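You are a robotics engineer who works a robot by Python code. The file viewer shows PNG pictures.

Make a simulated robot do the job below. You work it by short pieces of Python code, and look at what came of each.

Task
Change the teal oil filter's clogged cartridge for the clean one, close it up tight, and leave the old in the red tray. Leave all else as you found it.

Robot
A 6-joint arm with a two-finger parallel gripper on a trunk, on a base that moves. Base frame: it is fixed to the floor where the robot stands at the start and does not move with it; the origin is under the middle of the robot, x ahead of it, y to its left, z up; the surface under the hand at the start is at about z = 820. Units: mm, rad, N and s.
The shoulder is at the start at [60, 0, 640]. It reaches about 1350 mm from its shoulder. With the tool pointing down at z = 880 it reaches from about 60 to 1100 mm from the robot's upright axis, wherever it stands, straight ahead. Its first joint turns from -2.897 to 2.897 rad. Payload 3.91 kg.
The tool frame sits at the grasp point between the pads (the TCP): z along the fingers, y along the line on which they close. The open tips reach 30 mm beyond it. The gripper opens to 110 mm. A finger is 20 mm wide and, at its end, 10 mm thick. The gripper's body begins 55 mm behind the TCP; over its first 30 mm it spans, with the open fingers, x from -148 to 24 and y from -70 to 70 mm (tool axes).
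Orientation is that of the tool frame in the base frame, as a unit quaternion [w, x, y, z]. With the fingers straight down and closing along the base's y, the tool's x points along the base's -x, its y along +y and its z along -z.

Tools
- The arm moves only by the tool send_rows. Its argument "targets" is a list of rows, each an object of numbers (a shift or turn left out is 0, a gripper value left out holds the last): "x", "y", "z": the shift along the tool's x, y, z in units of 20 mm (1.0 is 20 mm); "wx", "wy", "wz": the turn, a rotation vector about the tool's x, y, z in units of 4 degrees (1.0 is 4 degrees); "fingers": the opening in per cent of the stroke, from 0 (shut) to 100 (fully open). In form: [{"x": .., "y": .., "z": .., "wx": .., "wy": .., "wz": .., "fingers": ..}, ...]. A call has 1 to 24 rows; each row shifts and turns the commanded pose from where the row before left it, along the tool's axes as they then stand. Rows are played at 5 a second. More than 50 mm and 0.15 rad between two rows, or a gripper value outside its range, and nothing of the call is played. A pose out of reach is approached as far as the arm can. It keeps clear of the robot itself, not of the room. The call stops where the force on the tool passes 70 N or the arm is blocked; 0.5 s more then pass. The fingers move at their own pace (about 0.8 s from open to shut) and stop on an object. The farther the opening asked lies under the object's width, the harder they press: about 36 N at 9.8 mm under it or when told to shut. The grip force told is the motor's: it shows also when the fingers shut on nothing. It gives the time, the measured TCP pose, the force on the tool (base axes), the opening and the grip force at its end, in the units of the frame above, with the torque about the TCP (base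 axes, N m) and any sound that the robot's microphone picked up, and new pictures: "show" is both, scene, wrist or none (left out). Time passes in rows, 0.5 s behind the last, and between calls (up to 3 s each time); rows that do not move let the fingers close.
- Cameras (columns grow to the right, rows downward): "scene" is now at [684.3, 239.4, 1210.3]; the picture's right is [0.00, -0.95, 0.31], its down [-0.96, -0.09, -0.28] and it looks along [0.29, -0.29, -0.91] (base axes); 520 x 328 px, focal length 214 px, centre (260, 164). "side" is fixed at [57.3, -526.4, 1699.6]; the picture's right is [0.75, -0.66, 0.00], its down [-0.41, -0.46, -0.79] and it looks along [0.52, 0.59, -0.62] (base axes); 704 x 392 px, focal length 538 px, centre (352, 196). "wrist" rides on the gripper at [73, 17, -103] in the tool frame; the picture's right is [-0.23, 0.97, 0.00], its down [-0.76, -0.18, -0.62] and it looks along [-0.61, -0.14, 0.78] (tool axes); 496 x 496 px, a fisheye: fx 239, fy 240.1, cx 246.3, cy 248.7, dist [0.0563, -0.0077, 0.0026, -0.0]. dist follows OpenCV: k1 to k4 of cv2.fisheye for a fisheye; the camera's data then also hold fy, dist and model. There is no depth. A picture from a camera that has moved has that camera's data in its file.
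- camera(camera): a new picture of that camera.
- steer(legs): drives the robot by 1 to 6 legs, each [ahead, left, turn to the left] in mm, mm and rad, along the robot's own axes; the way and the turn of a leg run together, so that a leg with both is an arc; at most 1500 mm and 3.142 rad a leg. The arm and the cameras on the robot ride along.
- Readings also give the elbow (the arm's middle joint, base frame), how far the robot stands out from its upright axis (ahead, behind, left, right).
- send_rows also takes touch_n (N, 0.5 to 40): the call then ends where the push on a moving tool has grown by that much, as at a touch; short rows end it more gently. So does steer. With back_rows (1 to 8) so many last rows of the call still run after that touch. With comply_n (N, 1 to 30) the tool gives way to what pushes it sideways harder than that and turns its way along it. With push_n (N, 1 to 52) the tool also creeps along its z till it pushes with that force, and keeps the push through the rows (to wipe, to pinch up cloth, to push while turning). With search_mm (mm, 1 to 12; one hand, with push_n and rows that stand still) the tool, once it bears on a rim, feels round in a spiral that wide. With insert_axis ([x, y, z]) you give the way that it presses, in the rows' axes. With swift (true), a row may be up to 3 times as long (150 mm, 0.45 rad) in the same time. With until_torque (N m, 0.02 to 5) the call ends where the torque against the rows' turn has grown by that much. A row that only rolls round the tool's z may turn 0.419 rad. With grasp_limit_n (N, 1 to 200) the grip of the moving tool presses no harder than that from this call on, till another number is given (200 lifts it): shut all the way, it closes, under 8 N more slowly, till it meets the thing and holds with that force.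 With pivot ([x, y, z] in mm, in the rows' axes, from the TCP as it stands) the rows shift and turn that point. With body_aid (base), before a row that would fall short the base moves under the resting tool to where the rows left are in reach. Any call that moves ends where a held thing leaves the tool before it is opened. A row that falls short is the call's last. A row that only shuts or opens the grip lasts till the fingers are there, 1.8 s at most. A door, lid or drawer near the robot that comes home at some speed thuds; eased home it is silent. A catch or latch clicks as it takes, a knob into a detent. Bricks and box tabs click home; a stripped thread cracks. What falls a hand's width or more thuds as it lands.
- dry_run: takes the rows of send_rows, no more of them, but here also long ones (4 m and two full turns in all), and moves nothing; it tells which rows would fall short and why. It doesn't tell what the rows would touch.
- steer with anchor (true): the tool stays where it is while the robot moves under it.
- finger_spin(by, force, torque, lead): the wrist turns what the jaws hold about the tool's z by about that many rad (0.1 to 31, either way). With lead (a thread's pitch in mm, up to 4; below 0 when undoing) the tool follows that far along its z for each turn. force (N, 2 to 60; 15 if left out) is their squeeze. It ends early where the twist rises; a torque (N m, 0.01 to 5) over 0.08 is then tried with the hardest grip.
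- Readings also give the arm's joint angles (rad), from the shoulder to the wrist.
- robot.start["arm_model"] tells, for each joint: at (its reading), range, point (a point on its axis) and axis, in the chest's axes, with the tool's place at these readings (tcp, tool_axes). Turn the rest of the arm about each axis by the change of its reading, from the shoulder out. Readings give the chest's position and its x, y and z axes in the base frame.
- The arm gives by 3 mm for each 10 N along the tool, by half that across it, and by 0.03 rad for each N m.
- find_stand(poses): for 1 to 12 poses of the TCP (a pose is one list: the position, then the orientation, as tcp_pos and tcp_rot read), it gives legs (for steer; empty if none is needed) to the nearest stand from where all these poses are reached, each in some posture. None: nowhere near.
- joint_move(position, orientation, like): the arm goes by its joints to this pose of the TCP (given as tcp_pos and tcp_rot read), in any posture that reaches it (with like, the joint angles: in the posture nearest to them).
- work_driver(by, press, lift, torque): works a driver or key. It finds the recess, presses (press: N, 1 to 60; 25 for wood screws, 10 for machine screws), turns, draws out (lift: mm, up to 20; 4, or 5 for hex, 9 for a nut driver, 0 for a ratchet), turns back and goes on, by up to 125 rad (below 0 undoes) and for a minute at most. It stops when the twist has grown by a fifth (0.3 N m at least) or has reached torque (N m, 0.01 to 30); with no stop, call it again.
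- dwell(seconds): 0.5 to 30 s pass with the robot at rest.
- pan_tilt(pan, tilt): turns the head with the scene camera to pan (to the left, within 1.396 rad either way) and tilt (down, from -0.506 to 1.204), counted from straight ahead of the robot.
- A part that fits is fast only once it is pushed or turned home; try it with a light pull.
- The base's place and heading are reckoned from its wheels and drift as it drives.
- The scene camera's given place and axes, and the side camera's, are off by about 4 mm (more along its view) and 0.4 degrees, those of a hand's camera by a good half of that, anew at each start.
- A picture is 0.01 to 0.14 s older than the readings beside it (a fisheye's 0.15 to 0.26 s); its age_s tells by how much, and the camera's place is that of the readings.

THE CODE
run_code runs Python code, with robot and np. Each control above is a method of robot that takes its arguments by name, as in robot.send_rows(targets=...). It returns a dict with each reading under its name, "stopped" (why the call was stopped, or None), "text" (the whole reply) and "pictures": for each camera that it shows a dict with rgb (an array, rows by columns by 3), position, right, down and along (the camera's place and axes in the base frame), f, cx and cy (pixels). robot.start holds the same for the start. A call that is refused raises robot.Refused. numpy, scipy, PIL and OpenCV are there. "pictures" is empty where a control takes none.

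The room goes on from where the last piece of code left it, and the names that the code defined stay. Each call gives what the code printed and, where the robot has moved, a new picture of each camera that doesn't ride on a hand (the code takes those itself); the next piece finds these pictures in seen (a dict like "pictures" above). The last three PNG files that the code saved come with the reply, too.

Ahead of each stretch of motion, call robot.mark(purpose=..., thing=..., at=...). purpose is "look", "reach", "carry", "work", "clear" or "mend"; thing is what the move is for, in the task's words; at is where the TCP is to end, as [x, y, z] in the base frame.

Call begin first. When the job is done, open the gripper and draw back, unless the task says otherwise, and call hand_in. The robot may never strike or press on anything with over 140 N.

Request:
begin()

```text
The code runs in /workdir/runs/start0.
time: 0.0
tcp_pos: [548.5, 264.2, 1156.6]
tcp_rot: [0.0, -0.001, 1.0, 0.001]
force: [-0.6, 0.2, -1.4]
wrist_torque: [0.0, -0.03, 0.02]
gripper_width: 110.0
finger_force: 0.0
joint angles: [-0.496, -0.047, 0.0, 1.466, 0.0, 1.721, 0.496]
elbow: [76.0, 9.1, 1234.3]
robot x, y, heading: [-0.6, -0.2, -0.003]
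stands out: [699.0, 305.0, 334.0, 305.0]
chest position: [61.6, 0.8, 640.0]
chest axes: [[1.0, 0.0, -0.0025], [0.0, 1.0, -0.0009], [0.0025, 0.0009, 1.0]]
head pan, tilt: [-0.312, -0.298]
at 0 s; pictures: scene, side
```

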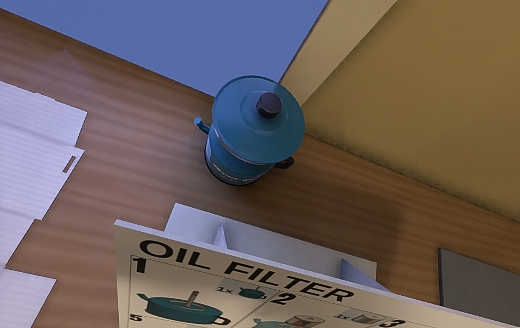

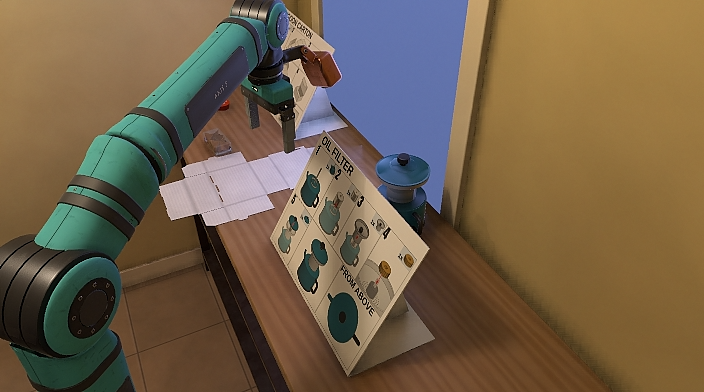

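```python
import json, os
from PIL import Image
s=robot.start
for k,v in s.items():
    if k!='pictures': print(k, v)
for k,p in s['pictures'].items():
    print(k,{a:b for a,b in p.items() if a!='rgb'})
def save(p,name,scale=2,box=None):
    im=Image.fromarray(p['rgb'] if isinstance(p,dict) else p)
    if box: im=im.crop(box)
    im=im.resize((int(im.width*scale),int(im.height*scale)),Image.LANCZOS)
    im.save(name)
r=robot.camera(camera='wrist')
print(r['text'])
w0=r['pictures']['wrist']
print({a:b for a,b in w0.items() if a!='rgb'})
save(w0,'w.png',2)
save(s['pictures']['side'],'side.png',2)
save(s['pictures']['scene'],'scene.png',2.5)
```

```text
stopped None
text time: 0.0
tcp_pos: [548.5, 264.2, 1156.6]
tcp_rot: [0.0, -0.001, 1.0, 0.001]
force: [-0.6, 0.2, -1.4]
wrist_torque: [0.0, -0.03, 0.02]
gripper_width: 110.0
finger_force: 0.0
joint angles: [-0.496, -0.047, 0.0, 1.466, 0.0, 1.721, 0.496]
elbow: [76.0, 9.1, 1234.3]
robot x, y, heading: [-0.6, -0.2, -0.003]
stands out: [699.0, 305.0, 334.0, 305.0]
chest position: [61.6, 0.8, 640.0]
chest axes: [[1.0, 0.0, -0.0025], [0.0, 1.0, -0.0009], [0.0025, 0.0009, 1.0]]
head pan, tilt: [-0.312, -0.298]
time 0.0
tcp_pos [548.5, 264.2, 1156.6]
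tcp_rot [0.0, -0.001, 1.0, 0.001]
force [-0.6, 0.2, -1.4]
wrist_torque [0.0, -0.03, 0.02]
gripper_width 110.0
finger_force 0.0
joint angles [-0.496, -0.047, 0.0, 1.466, 0.0, 1.721, 0.496]
elbow [76.0, 9.1, 1234.3]
robot x, y, heading [-0.6, -0.2, -0.003]
stands out [699.0, 305.0, 334.0, 305.0]
chest position [61.6, 0.8, 640.0]
chest axes [[1.0, 0.0, -0.0025], [0.0, 1.0, -0.0009], [0.0025, 0.0009, 1.0]]
head pan, tilt [-0.312, -0.298]
arm_model {'at': [-0.4962, -0.04765, 0.0, 1.4652, 0.0007, 1.72124, 0.49637], 'range': [[-2.86234, 2.86234], [-1.46608, 2.05949], [0.0, 0.0], [0.03491, 2.56563], [-2.86234, 2.86234], [-2.00713, 2.00713], [-3.00197, 3.00197]], 'point': [[-1.2, -0.4, -149.3], [-1.6, -0.5, 0.7], [-9.5, -4.7, 178.3], [12.7, 7.5, 595.0], [158.5, 86.5, 667.9], [481.7, 261.5, 725.6], [482.1, 261.7, 655.6]], 'axis': [[0.0025, 0.0009, -1.0], [-0.4761, 0.8794, -0.0005], [0.0, 0.0, 0.0], [-0.4761, 0.8794, -0.0005], [0.8687, 0.4704, 0.1551], [-0.4762, 0.8793, 0.0002], [0.0046, 0.0028, -1.0]], 'slides': [False, False, False, False, False, False, False], 'tcp': [482.7, 262.1, 520.6], 'tool_axes': [[-1.0, 0.0001, -0.0046], [0.0001, 1.0, 0.0028], [0.0046, 0.0028, -1.0]]}
scene {'position': array([ 684.3,  239.4, 1210.3]), 'right': array([ 1.000e-04, -9.519e-01,  3.064e-01]), 'down': array([-0.956 , -0.0899, -0.2792]), 'along': array([ 0.2933, -0.2929, -0.91  ]), 'f': 214.4, 'cx': 260.0, 'cy': 164.0, 'age_s': 0.025}
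wrist {'position': array([ 476.2,  281.2, 1258.8]), 'right': array([2.279e-01, 9.737e-01, 8.000e-04]), 'down': array([ 0.762 , -0.1788,  0.6224]), 'along': array([ 0.6062, -0.1411, -0.7827]), 'f': 239.0, 'cx': 246.3, 'cy': 248.7, 'fy': 240.1, 'dist': array([ 0.0563, -0.0077,  0.0026, -0.    ]), 'model': 'fisheye', 'age_s': 0.157}
side {'position': array([  57.3, -526.4, 1699.6]), 'right': array([ 0.7488, -0.6628,  0.    ]), 'down': array([-0.4102, -0.4633, -0.7856]), 'along': array([ 0.5207,  0.5882, -0.6188]), 'f': 538.5, 'cx': 352.0, 'cy': 196.0, 'age_s': 0.023}
taken
{'position': array([ 476.2,  281.2, 1258.8]), 'right': array([2.279e-01, 9.737e-01, 8.000e-04]), 'down': array([ 0.762 , -0.1788,  0.6224]), 'along': array([ 0.6062, -0.1411, -0.7827]), 'f': 239.0, 'cx': 246.3, 'cy': 248.7, 'fy': 240.1, 'dist': array([ 0.0563, -0.0077,  0.0026, -0.    ]), 'model': 'fisheye', 'age_s': 0.157}
at 0 s; pictures: w.png, side.png, scene.png
```

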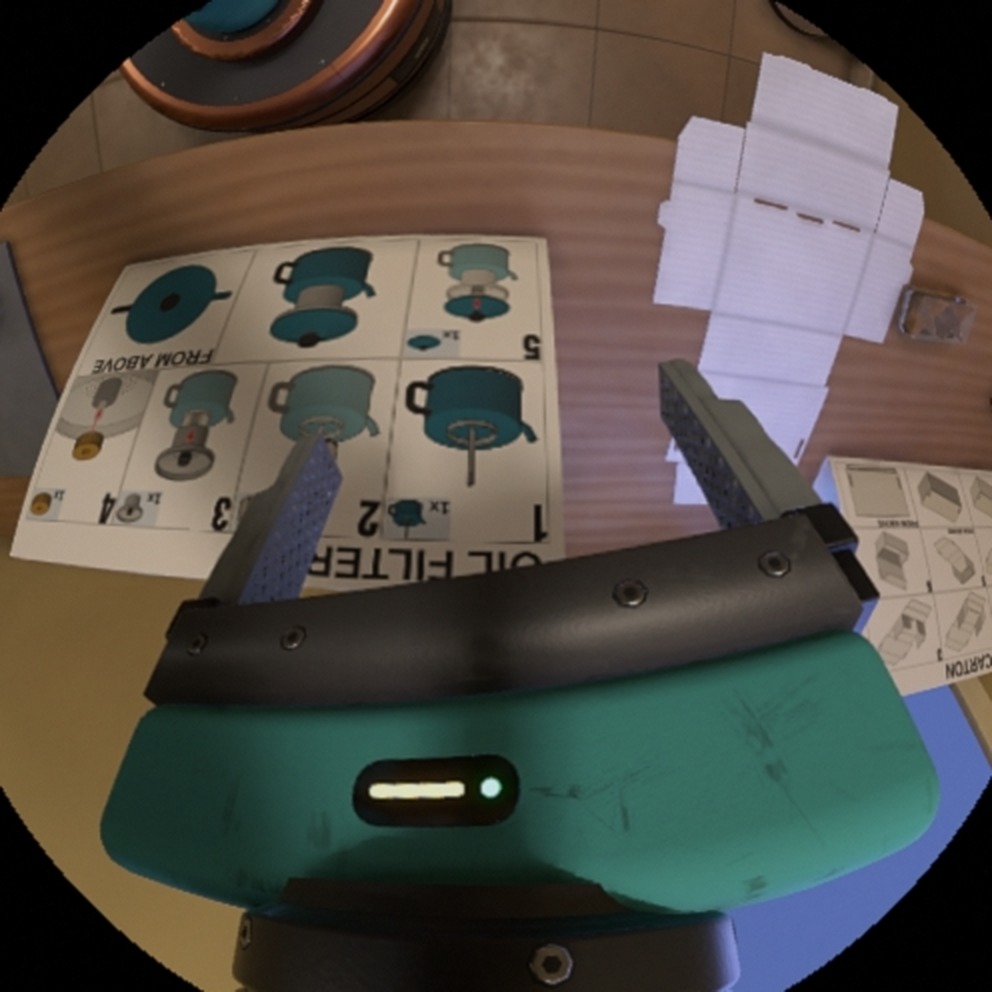

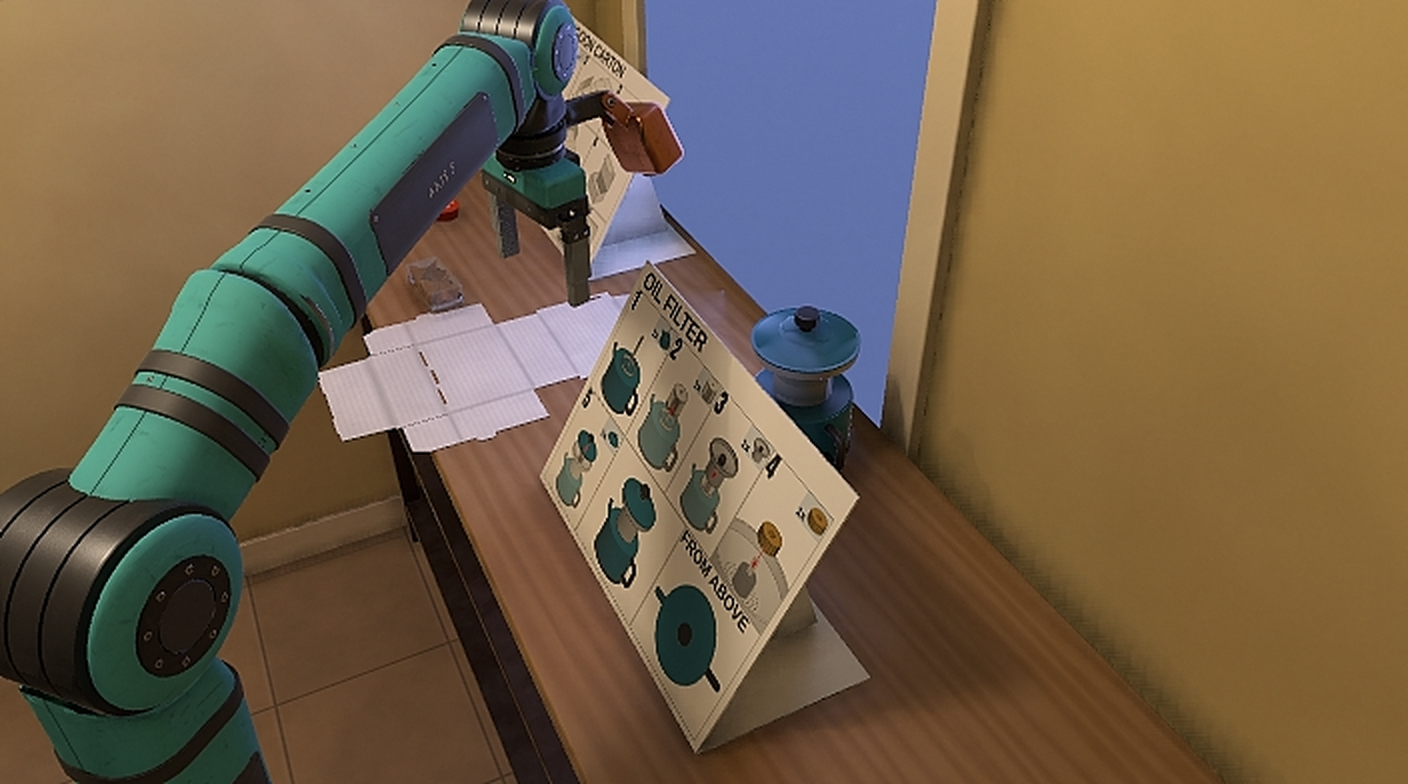

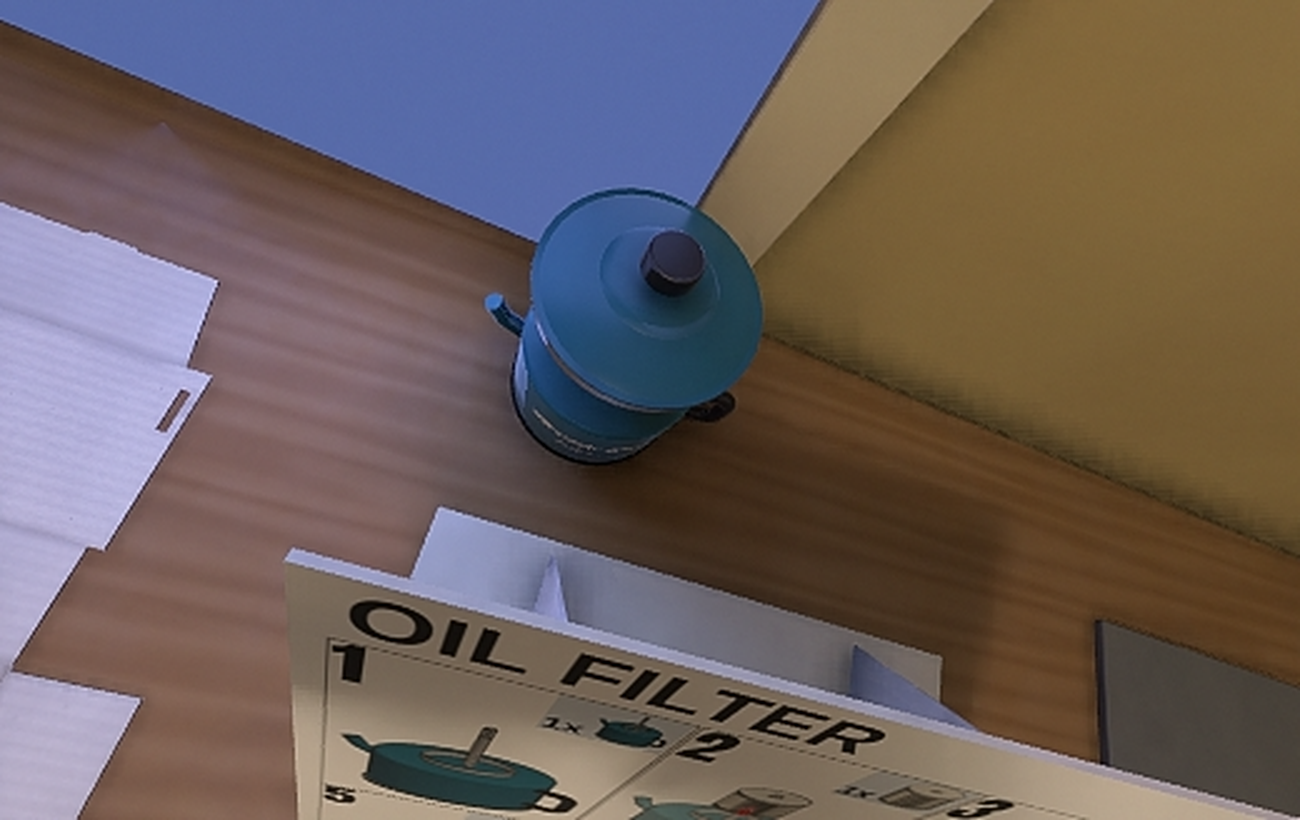

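```python
import cv2
from scipy.spatial.transform import Rotation as Rot
def proj(p,P):
    P=np.atleast_2d(np.array(P,float))-p['position']
    X=P@p['right'];Y=P@p['down'];Z=P@p['along']
    if p.get('model')=='fisheye':
        rr=np.hypot(X,Y);th=np.arctan2(rr,Z);k=p['dist']
        td=th*(1+k[0]*th**2+k[1]*th**4+k[2]*th**6+k[3]*th**8)
        sc=td/np.maximum(rr,1e-9)
        return np.stack([p['cx']+p['f']*X*sc,p['cy']+p['fy']*Y*sc],-1)
    return np.stack([p['cx']+p['f']*X/Z,p['cy']+p['f']*Y/Z],-1)
def ray(p,u,v):
    if p.get('model')=='fisheye':
        x=(u-p['cx'])/p['f'];y=(v-p['cy'])/p['fy'];td=np.hypot(x,y);k=p['dist'];th=td
        for i in range(30):
            th=td/(1+k[0]*th**2+k[1]*th**4+k[2]*th**6+k[3]*th**8)
        d=np.array([x/max(td,1e-9)*np.sin(th),y/max(td,1e-9)*np.sin(th),np.cos(th)])
    else:
        d=np.array([(u-p['cx'])/p['f'],(v-p['cy'])/p['f'],1.])
    d=d[0]*p['right']+d[1]*p['down']+d[2]*p['along']
    return d/np.linalg.norm(d)
def onz(p,u,v,z):
    d=ray(p,u,v);t=(z-p['position'][2])/d[2];return p['position']+t*d
def tri(obs):
    A=np.zeros((3,3));b=np.zeros(3)
    for p,u,v in obs:
        d=ray(p,u,v);M=np.eye(3)-np.outer(d,d);A+=M;b+=M@p['position']
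    X=np.linalg.solve(A,b)
    return X,[float(np.linalg.norm(np.cross(X-p['position'],ray(p,u,v)))) for p,u,v in obs]
def planeview(p,O,U,V,w,h,res=1.0,interp=cv2.INTER_CUBIC):
    a,b=np.meshgrid(np.arange(int(w/res))*res,np.arange(int(h/res))*res)
    P=np.array(O,float)+a[...,None]*np.array(U,float)+b[...,None]*np.array(V,float)
    uv=proj(p,P.reshape(-1,3)).reshape(a.shape+(2,)).astype(np.float32)
    return cv2.remap(p['rgb'],uv[...,0],uv[...,1],interp)
def virt(p,target,fov=40,n=800,up=(0,0,1)):
    al=np.array(target,float)-p['position'];al/=np.linalg.norm(al)
    rt=np.cross(al,up);rt/=np.linalg.norm(rt);dn=np.cross(al,rt)
    f=n/2/np.tan(np.radians(fov/2))
    a,b=np.meshgrid((np.arange(n)-n/2)/f,(np.arange(n)-n/2)/f)
    P=p['position']+100*(al+a[...,None]*rt+b[...,None]*dn)
    uv=proj(p,P.reshape(-1,3)).reshape(n,n,2).astype(np.float32)
    return dict(rgb=cv2.remap(p['rgb'],uv[...,0],uv[...,1],cv2.INTER_CUBIC),position=p['position'],right=rt,down=dn,along=al,f=f,cx=n/2,cy=n/2)
sc0=s['pictures']['scene'];sd0=s['pictures']['side']
print('knob',tri([(sc0,678/2.5,256/2.5),(sd0,807/2,313/2)]))
print('sign TL',tri([(sc0,288/2.5,553/2.5),(sd0,648/2,262/2)]))
print('sign BL',tri([(w0,547/2,238/2),(sd0,541/2,476/2)]))
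print('sign BR',tri([(w0,126/2,266/2),(sd0,697/2,750/2)]))
print('sign TR',tri([(w0,11/2,555/2),(sd0,857/2,496/2)]))
print('mat',onz(sc0,1098/2.5,620/2.5,822),onz(w0,6/2,243/2,822))
ims=[robot.camera(camera='wrist')['pictures']['wrist']['rgb'].astype(float) for i in range(6)]
wa=dict(w0);wa['rgb']=np.mean(ims,0).astype(np.uint8)
v=virt(wa,[560,100,950],fov=80,n=1200,up=(1,0,0.5))
save(v,'sign.png',1)
save(sd0,'sign2.png',5,(260,120,450,385))
```

```text
knob (array([ 823.97530672,  161.37339387, 1009.13800403]), [0.6127063811502228, 0.6127063811501461])
sign TL (array([ 687.54244347,  276.39571045, 1078.7634862 ]), [1.3781041029929446, 1.3781041029932133])
sign BL (array([543.9528575 , 314.70224328, 822.07590606]), [2.3532524755595854, 2.3532524755594033])
sign BR (array([436.21676247, -90.4009304 , 824.05117344]), [1.3218387197759265, 1.3218387197759136])
sign TR (array([ 580.81310459, -126.92190052, 1082.69335868]), [1.381107234664376, 1.3811072346645892])
mat [ 643.00811273 -332.265766    822.        ] [ 331.91601273 -250.47244137  822.        ]
at 0 s; pictures: sign.png, sign2.png
```

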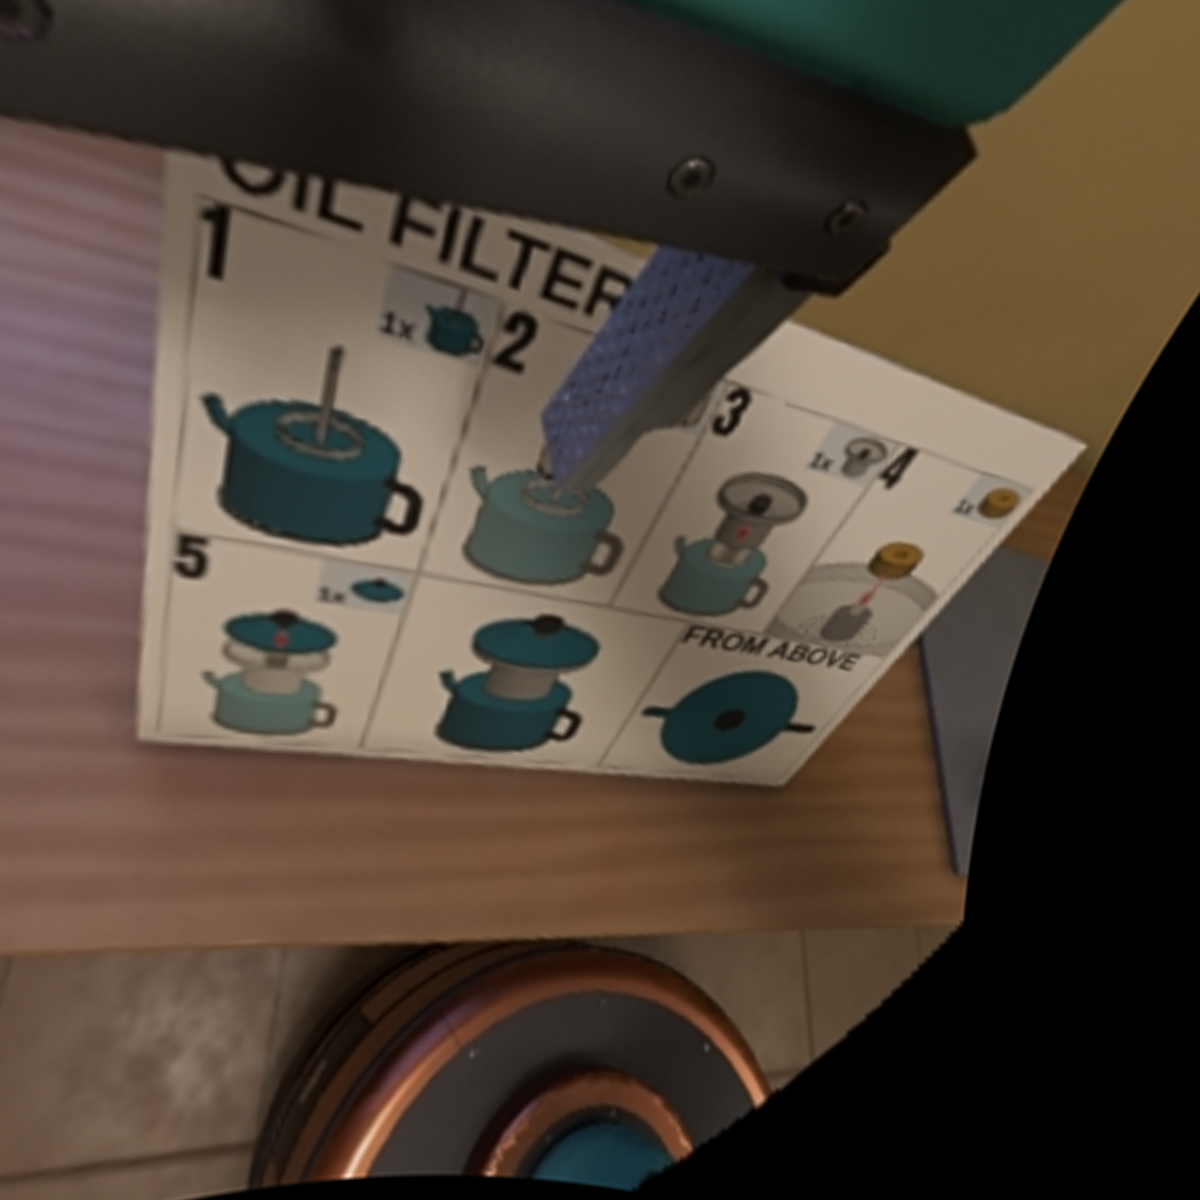

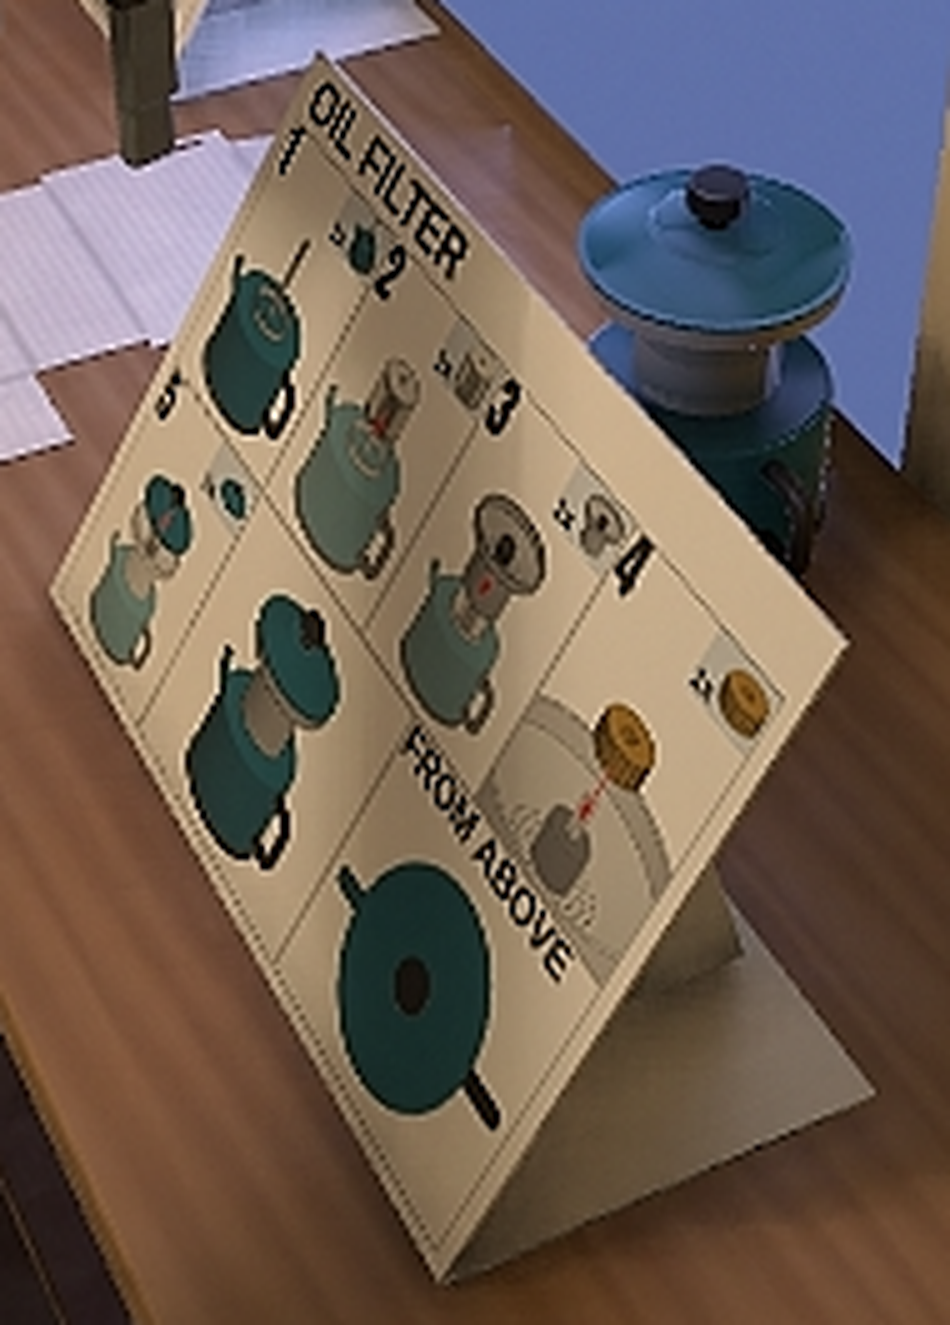

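```python
robot.mark(purpose="look",thing="red tray and clean cartridge",at=[548.5,264.2,1156.6])
r=robot.pan_tilt(pan=-1.05,tilt=0.2)
print(r['text'])
sc1=r['pictures']['scene']
print({a:b for a,b in sc1.items() if a!='rgb'})
save(sc1,'scene.png',2.5)
```

```text
time: 1.5
tcp_pos: [548.6, 264.1, 1156.3]
tcp_rot: [-0.001, -0.001, 1.0, 0.0]
force: [0.5, 0.4, -0.2]
wrist_torque: [-0.02, -0.01, 0.01]
gripper_width: 110.0
finger_force: 0.0
joint angles: [-0.496, -0.047, 0.0, 1.466, 0.0, 1.723, 0.496]
elbow: [76.0, 9.1, 1234.3]
robot x, y, heading: [-0.6, -0.2, -0.003]
stands out: [669.0, 305.0, 334.0, 305.0]
chest position: [61.6, 0.8, 640.0]
chest axes: [[1.0, 0.0, -0.0025], [0.0, 1.0, -0.0009], [0.0025, 0.0009, 1.0]]
head pan, tilt: [-1.049, 0.202]
{'position': array([ 640.1,  182.1, 1238.9]), 'right': array([ 0.0012, -0.4984,  0.867 ]), 'down': array([-0.9796,  0.1737,  0.1012]), 'along': array([-0.201 , -0.8494, -0.488 ]), 'f': 214.4, 'cx': 260.0, 'cy': 164.0, 'age_s': 0.041}
at 1 s; pictures: scene, side, scene.png
```

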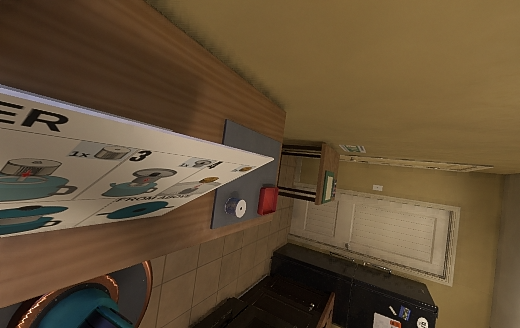

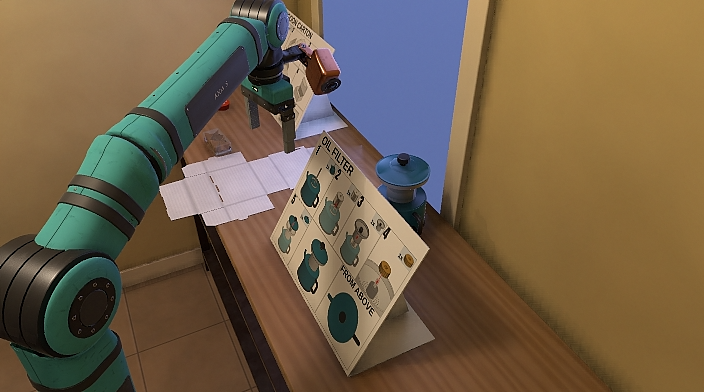

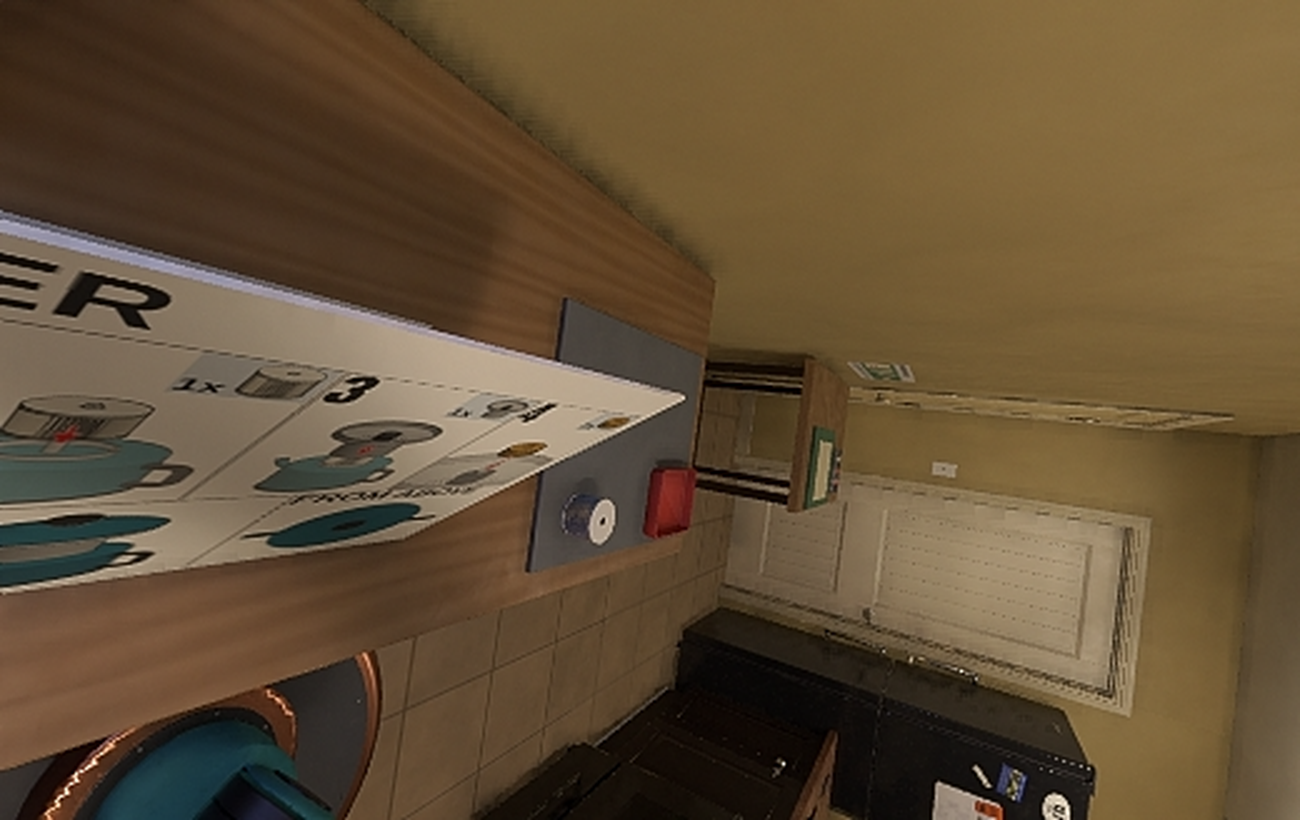

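```python
np.set_printoptions(precision=1,suppress=True)
def avg(cam,n=6):
    ps=[robot.camera(camera=cam)['pictures'][cam] for i in range(n)]
    p=dict(ps[-1]);p['rgb']=np.mean([q['rgb'].astype(float) for q in ps],0).round().astype(np.uint8);return p
sc1=avg('scene');sd1=avg('side')
print('table back edge',onz(sc0,0,20/2.5,820),onz(sc0,530/2.5,240/2.5,820),onz(sc0,770/2.5,337/2.5,820),onz(sc0,1299/2.5,556/2.5,820),onz(sc1,715/2.5,281/2.5,820))
print('side back edge',onz(sd0,670/2,212/2,820),onz(sd0,880/2,428/2,820),onz(sd0,1222/2,783/2,820))
print('front edge',onz(sc1,0,768/2.5,820),onz(sc1,680/2.5,553/2.5,820),onz(sd0,583/2,783/2,820),onz(sd0,362/2,315/2,820))
print('mat',[onz(sc1,u/2.5,v/2.5,824) for u,v in [(568,298),(531,572),(701,355)]])
print('cart top',onz(sc1,601/2.5,521/2.5,870),'tray',[onz(sc1,u/2.5,v/2.5,845) for u,v in [(665,470),(695,468),(689,527),(656,537)]])
save(sc1,'a.png',8,(200,105,300,240))
save(sd1,'b.png',8,(350,130,480,250))
save(sc0,'c.png',7,(180,55,330,205))
```

```text
table back edge [1042.2  574.9  820. ] [945.9 216.9 820. ] [890.1  -0.5 820. ] [ 705.3 -693.4  820. ] [ 676.  -796.8  820. ]
side back edge [1077.8  712.4  820. ] [915.5 106.9 820. ] [ 769.5 -427.9  820. ]
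front edge [396.3 145.4 820. ] [ 170.6 -661.8  820. ] [337.2 -45.3 820. ] [545.5 774.  820. ]
mat [array([ 642.4, -341.2,  824. ]), array([ 322.6, -256. ,  824. ]), array([ 540. , -730.4,  824. ])]
cart top [ 367.3 -336.4  870. ] tray [array([ 369.6, -552.7,  845. ]), array([ 341.1, -668. ,  845. ]), array([ 234.5, -646.9,  845. ]), array([ 264.6, -523.5,  845. ])]
at 1 s; pictures: a.png, b.png, c.png
```

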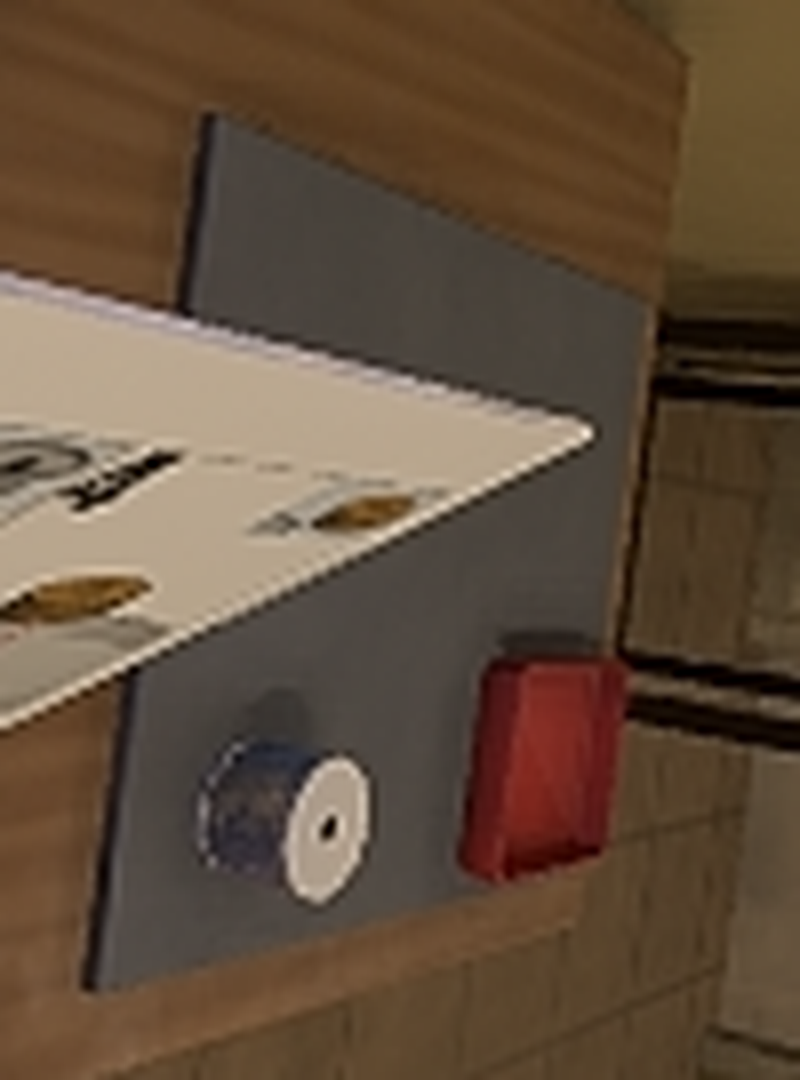

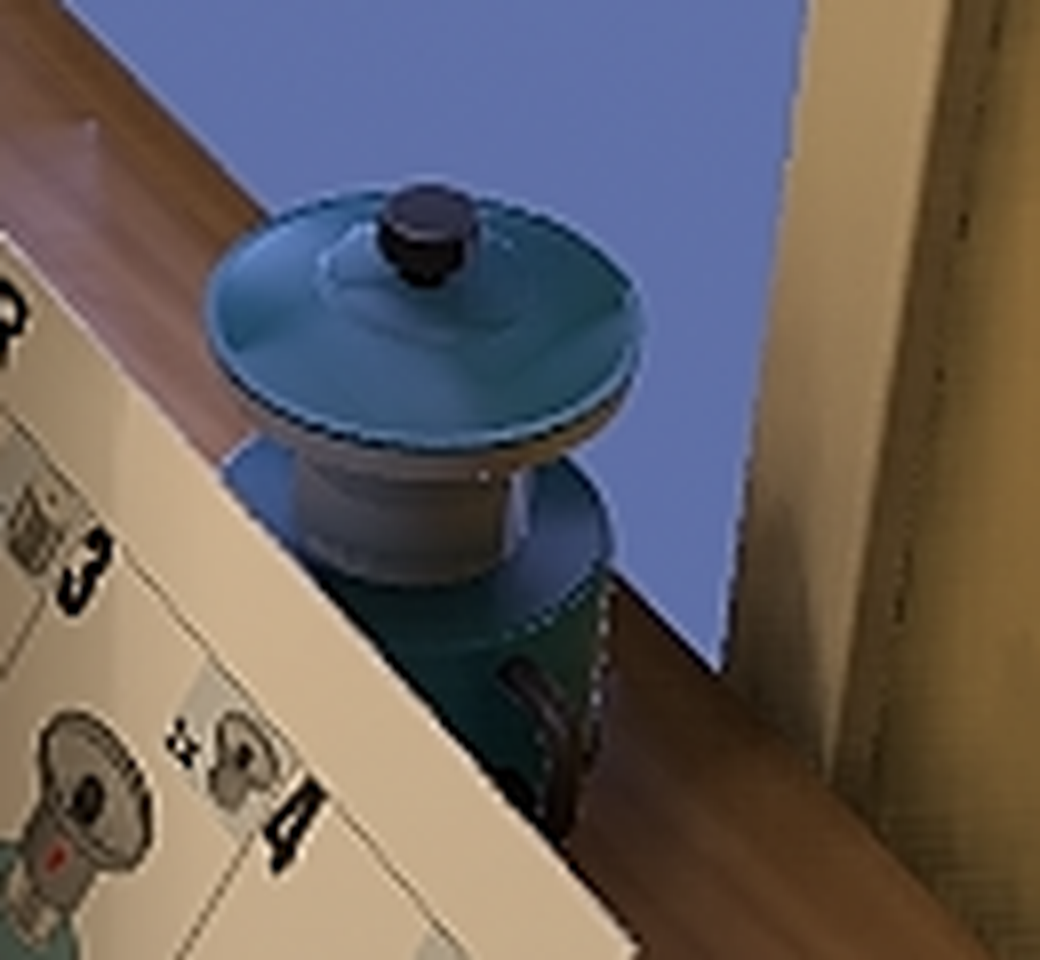

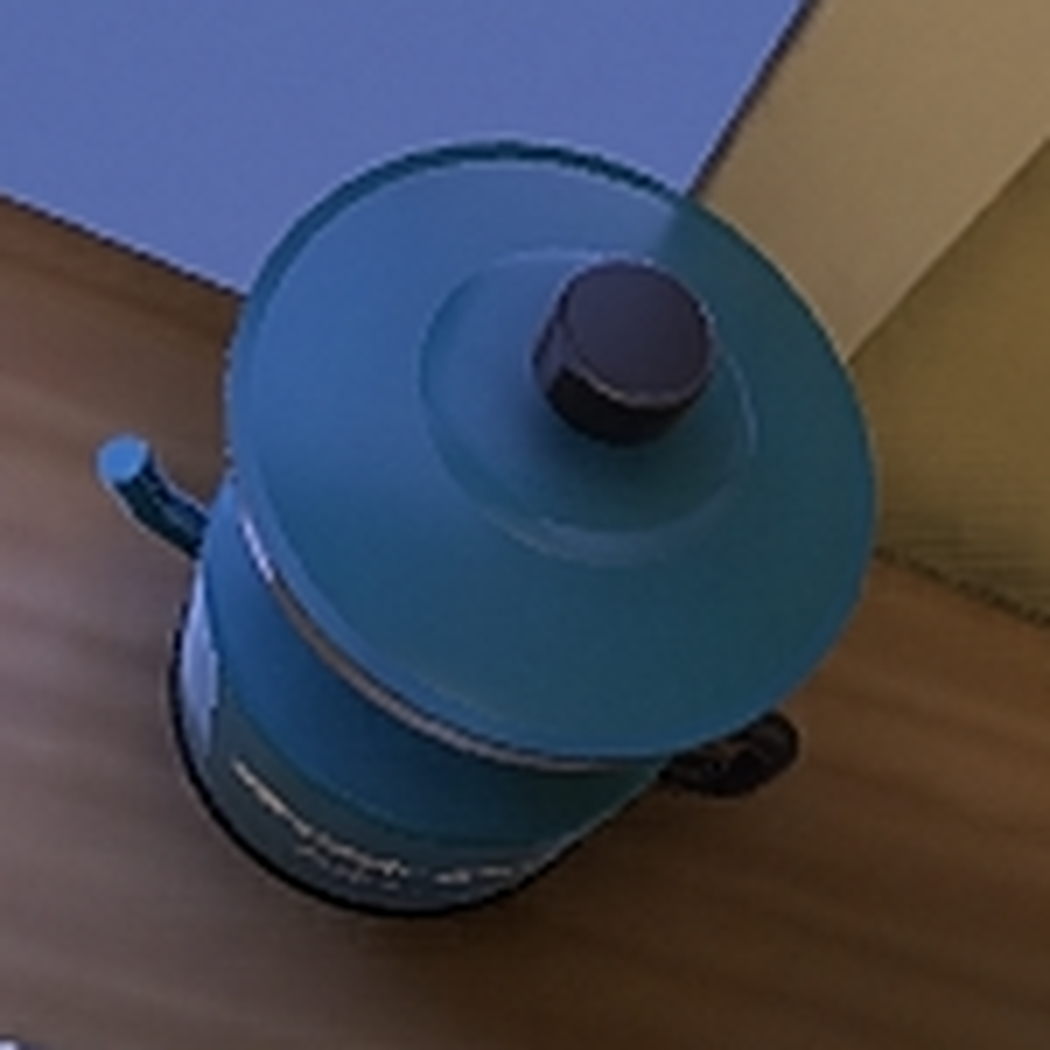

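```python
from scipy.optimize import least_squares
ang=np.radians(-14.9)
N=np.array([np.cos(ang),np.sin(ang),0]);T=np.array([-np.sin(ang),np.cos(ang),0])
def nt(P): return np.array([np.dot(P[:2],N[:2]),np.dot(P[:2],T[:2])])
def unc(pts,box,sc): return [((u+0.5)/sc-0.5+box[0],(v+0.5)/sc-0.5+box[1]) for u,v in pts]
def fitcircle(obs,x0,fix={}):
    def res(x):
        x=x.copy()
        for k,v in fix.items(): x[k]=v
        out=[]
        for p,pts in obs:
            for u,v in pts:
                P=onz(p,u,v,x[2]);out.append(np.hypot(P[0]-x[0],P[1]-x[1])-x[3])
        return np.array(out)
    q=least_squares(res,np.array(x0,float));x=q.x
    for k,v in fix.items(): x[k]=v
    return x,np.abs(q.fun).max()
lidA=unc([(505,138),(350,185),(228,380),(270,565),(400,700),(590,758),(770,705),(877,500),(820,320),(690,195)],(180,55),7)
lidB=unc([(207,315),(260,225),(370,190),(540,215),(643,320),(590,410),(430,453),(270,405)],(350,130),8)
print('lid',fitcircle([(sc0,lidA),(sd1,lidB)],[824,161,975,55]))
kA=unc([(632,258),(560,325),(640,405),(712,338),(580,278),(690,282),(585,382),(693,385)],(180,55),7)
kB=unc([(383,210),(428,184),(472,212),(428,238)],(350,130),8)
print('knob',fitcircle([(sc0,kA),(sd1,kB)],[824,161,1009,12]))
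pA=unc([(200,570),(240,700),(340,800),(480,848),(580,830)],(180,55),7)
pB=unc([(222,470),(255,440),(575,460),(612,535),(560,615),(450,652)],(350,130),8)
print('pot top',fitcircle([(sc0,pA),(sd1,pB)],[824,161,900,55]))
fA=unc([(168,680),(200,795),(290,880),(410,917),(520,893)],(180,55),7)
print('foot',fitcircle([(sc0,fA)],[824,161,820,55],{2:820}))
hB=unc([(296,520),(330,565),(410,585),(490,570),(525,530)],(350,130),8)
print('housing foot',fitcircle([(sd1,hB)],[824,161,900,32],{0:824,1:161}))
def vline(a,b):
    (p,u,v),(q,u2,v2)=a,b
    d=ray(p,u,v)[:2];e=ray(q,u2,v2)[:2]
    t=np.linalg.solve(np.c_[d,-e],q['position'][:2]-p['position'][:2]);return p['position'][:2]+t[0]*d
for nm,a,b in [('blue/frame',(sc0,812/2.5,5/2.5),(sd1,934/2,5/2)),('frame front R',(sc0,988/2.5,5/2.5),(sd1,975/2,5/2))]:
    P=vline(a,b);print(nm,P,nt(P))
print(nt(np.array([824,161.])),nt(np.array([945.9,216.9])),nt(np.array([687.5,276.4])),nt(np.array([580.8,-126.9])))
for u,v in unc([(718,672),(826,770),(880,830)],(350,130),8): print(nt(onz(sd1,u,v,820)))
print(proj(sd1,w0['position']),proj(sd1,[548.5,264.2,1156.6]))
save(sd1,'a.png',6,(170,0,360,165))
save(sd0,'b.png',6,(170,0,360,165))
```

```text
lid (array([824.9, 161.7, 973.7,  63.9]), np.float64(3.254543109236735))
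knob (array([ 824.1,  162.3, 1010.1,   13.5]), np.float64(1.888291844337143))
pot top (array([824.7, 161.6, 897.3,  60.6]), np.float64(1.6015876243597944))
foot (array([829.8, 158.8, 820. ,  66.1]), np.float64(0.3929520664534749))
housing foot (array([824. , 161. , 900.6,  34.8]), np.float64(1.2370415032923106))
blue/frame [926.4 117.2] [865.1 351.5]
frame front R [908.1  57.6] [862.8 289.1]
[754.9 367.5] [858.3 452.8] [593.3 443.9] [593.9  26.7]
[856.6 340.9]
[860.1 286.7]
[858.8 256.6]
[[228.5  84.7]] [[272.4 124.1]]
at 1 s; pictures: a.png, b.png
```

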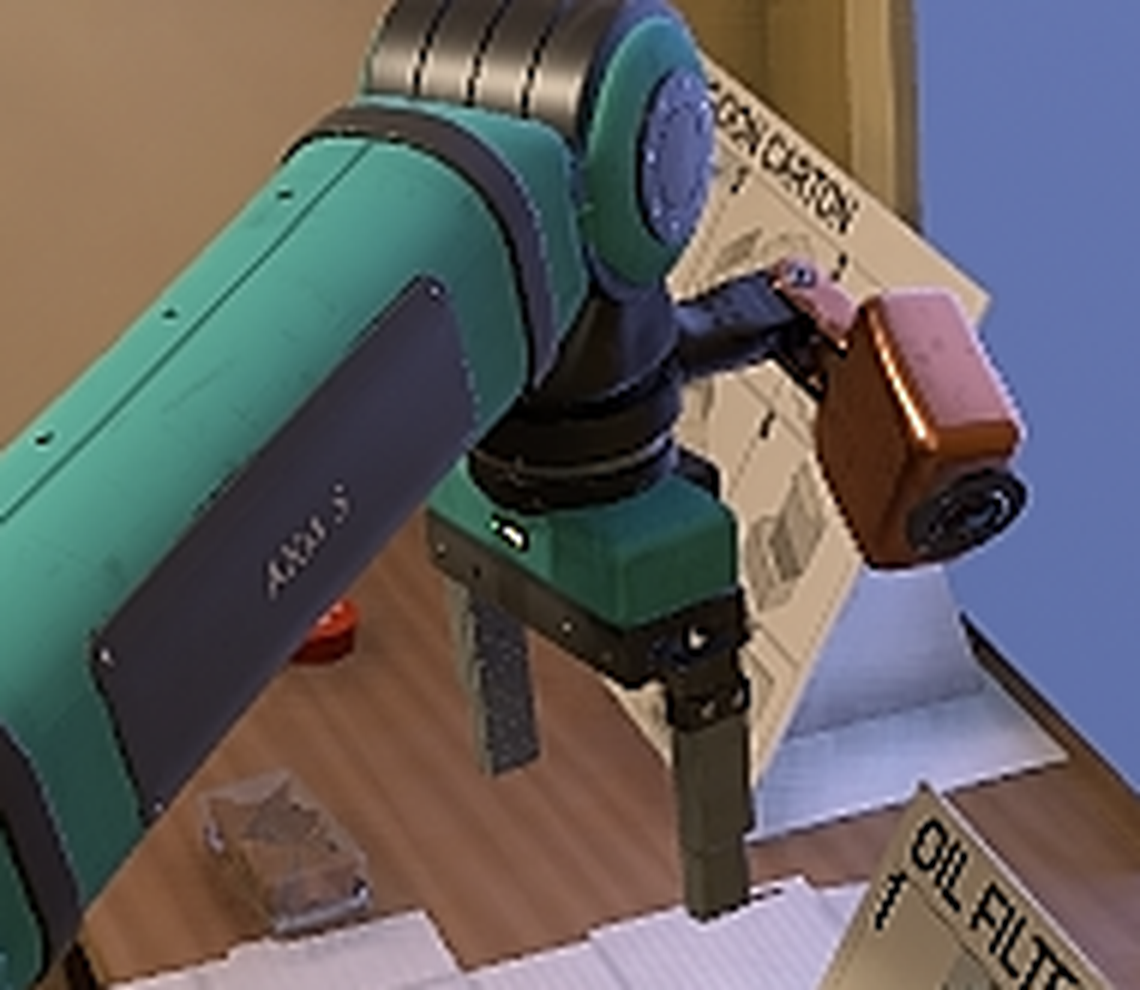

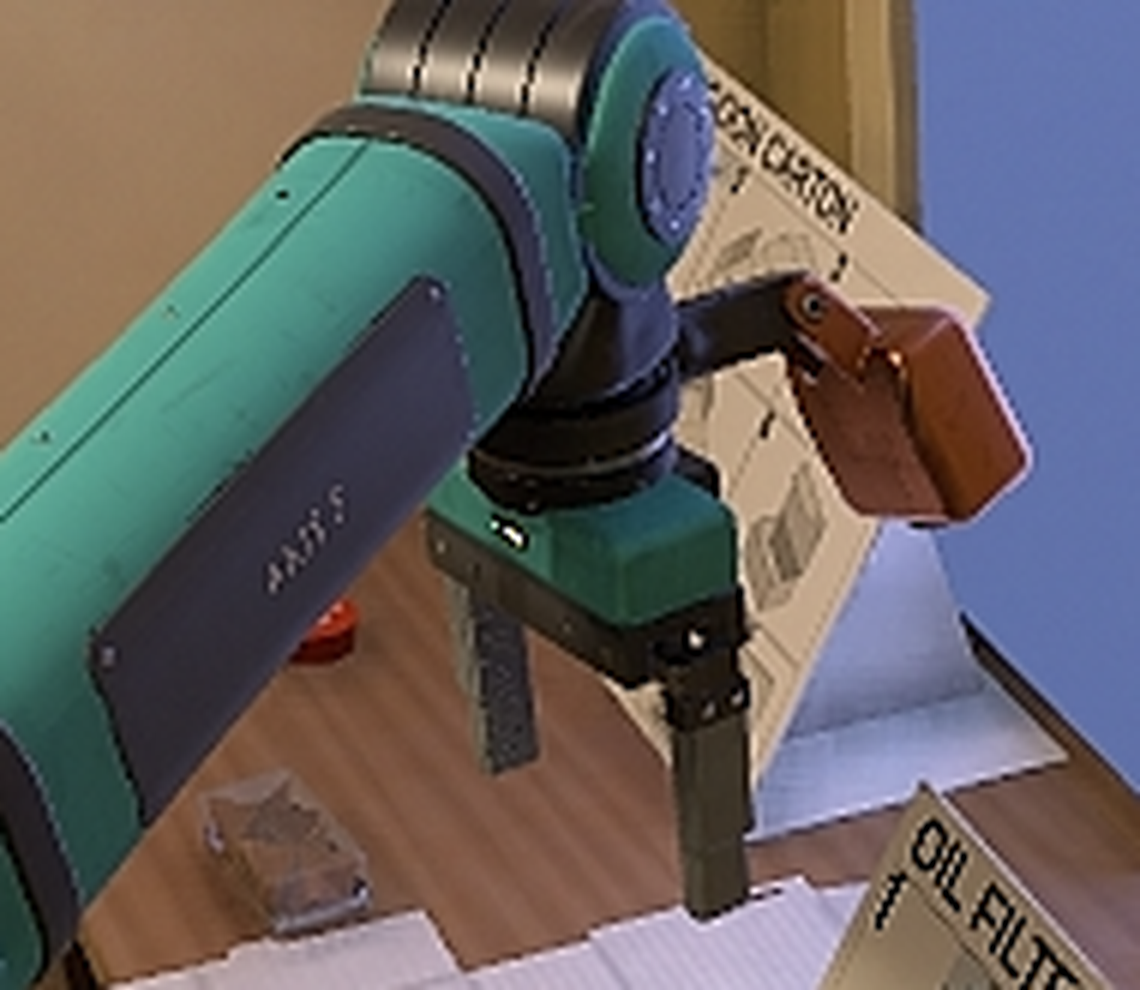

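```python
last=r
def Rof(r):
    w,x,y,z=r['tcp_rot'];return Rot.from_quat([x,y,z,w])
def Rpsi(deg):
    c,s_=np.cos(np.radians(deg)),np.sin(np.radians(deg))
    return Rot.from_matrix(np.array([[-c,-s_,0],[-s_,c,0],[0,0,-1]]).T)
def psi_of(r):
    x=Rof(r).as_matrix()[:,0];return np.degrees(np.arctan2(-x[1],-x[0]))
def rep(r):
    global last
    last=r
    print(r['text']);print('psi %.1f'%psi_of(r),'zaxis',np.array2string(Rof(r).as_matrix()[:,2],precision=4),'stopped:',r['stopped'])
    return r
def brief(r):
    global last
    last=r
    extra=[l for l in r['text'].split('\n') if l.split(':')[0] not in('time','tcp_pos','tcp_rot','force','wrist_torque','gripper_width','finger_force','joint angles','elbow','robot x, y, heading','stands out','chest position','chest axes','head pan, tilt')]
    print('t',r['time'],'pos',r['tcp_pos'],'psi %.1f'%psi_of(r),'z',np.array2string(Rof(r).as_matrix()[:2,2],precision=4),'F',r['force'],'M',r['wrist_torque'],'w',r['gripper_width'],'ff',r['finger_force'],'stop',r['stopped'],extra)
    return r
def rounded(pts,rad):
    pts=[np.array(p,float) for p in pts];out=[pts[0]]
    for i in range(1,len(pts)-1):
        a,b,c=pts[i-1:i+2];la=np.linalg.norm(b-a);lc=np.linalg.norm(c-b)
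        q=rad[i-1] if hasattr(rad,'__len__') else rad
        ra=min(q,la*(0.5 if i>1 else 1));rc=min(q,lc*(0.5 if i<len(pts)-2 else 1))
        p0=b+(a-b)/la*ra;p2=b+(c-b)/lc*rc
        for u in np.linspace(0,1,15): out.append((1-u)**2*p0+2*u*(1-u)*b+u*u*p2)
    out.append(pts[-1]);out=np.array(out)
    sl=np.r_[0,np.cumsum(np.linalg.norm(np.diff(out,axis=0),axis=1))]
    return out,sl
def plan(way,psi=None,width=None,step=40,rad=40,turn=(0,1),fing=(0,1),ramp=3,start=None,R1=None):
    p0=np.array(last['tcp_pos'] if start is None else start,float);R0=Rof(last)
    pts,sl=rounded([p0]+list(way),rad);L=sl[-1]
    if R1 is None: R1=R0 if psi is None else Rpsi(psi)
    rv=(R0.inv()*R1).as_rotvec()
    for n in range(1,200):
        v=np.minimum(1,np.minimum(np.arange(1,n+1),np.arange(n,0,-1))/ramp);u=np.r_[0,np.cumsum(v)/v.sum()]
        a=np.clip((u-turn[0])/(turn[1]-turn[0]),0,1)
        if np.diff(u).max()*L<=step and np.diff(a).max()*np.linalg.norm(rv)<=0.14: break
    P=np.stack([np.interp(u*L,sl,pts[:,k]) for k in range(3)],1)
    rows=[];w0_=last['gripper_width']
    for i in range(n):
        Ra=R0*Rot.from_rotvec(rv*a[i]);d=Ra.inv().apply(P[i+1]-P[i])/20;w=np.degrees(rv*(a[i+1]-a[i]))/4
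        rows.append(dict(x=float(d[0]),y=float(d[1]),z=float(d[2]),wx=float(w[0]),wy=float(w[1]),wz=float(w[2])))
    if width is not None:
        k=int(np.searchsorted(u[:-1],fing[0]));rows[min(k,n-1)]['fingers']=float(width/1.1)
    return rows
def go(way,psi=None,width=None,kw={},**k):
    rows=plan(way,psi,width,**k)
    assert len(rows)<=24,len(rows)
    return brief(robot.send_rows(targets=rows,**kw))
robot.mark(purpose="reach",thing="oil filter's lid",at=[824.3,161.8,1024])
brief(robot.pan_tilt(pan=0.0,tilt=0.45))
rows=plan([[790,175,1156],[824.3,161.8,1120],[824.3,161.8,1070]],psi=88,width=50,turn=(0,0.65),step=30)
print(len(rows),robot.dry_run(targets=rows)['text'])
rep(robot.send_rows(targets=rows))
def look(n=3):
    global SC,WR,SD
    SC=avg('scene',n);WR=avg('wrist',n);SD=avg('side',n)
    for p in(SC,WR,SD): p['tcp']=np.array(last['tcp_pos']);p['R']=Rof(last);p['w']=last['gripper_width']
    return SC,WR,SD
L1=look()
save(SC,'a.png',2.5);save(WR,'b.png',2)
```

```text
t 3.2 pos [548.6, 264.1, 1156.4] psi 0.1 z [-0.002 -0.   ] F [0.2, -0.2, -0.1] M [-0.02, 0.0, -0.04] w 110.0 ff 0.0 stop None []
19 every row is in reach
time: 8.1
tcp_pos: [823.3, 159.8, 1073.2]
tcp_rot: [0.003, -0.693, 0.721, -0.002]
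force: [0.0, 0.0, 0.6]
wrist_torque: [-0.06, 0.03, -0.02]
gripper_width: 49.5
finger_force: 0.0
joint angles: [-0.206, 0.323, 0.0, 1.161, 0.0, 1.651, -1.326]
elbow: [285.0, 46.8, 1187.8]
joints allow a turn about the tool's z of: [4.189, -1.571]
robot x, y, heading: [-0.6, -0.2, -0.003]
stands out: [880.0, 305.0, 305.0, 305.0]
chest position: [63.3, 0.7, 639.4]
chest axes: [[1.0, 0.0, -0.0044], [0.0, 1.0, -0.0007], [0.0044, 0.0007, 1.0]]
head pan, tilt: [0.0, 0.449]
psi 87.7 zaxis [ 0.0071  0.0013 -1.    ] stopped: None
at 8 s; pictures: scene, side, a.png, b.png
```

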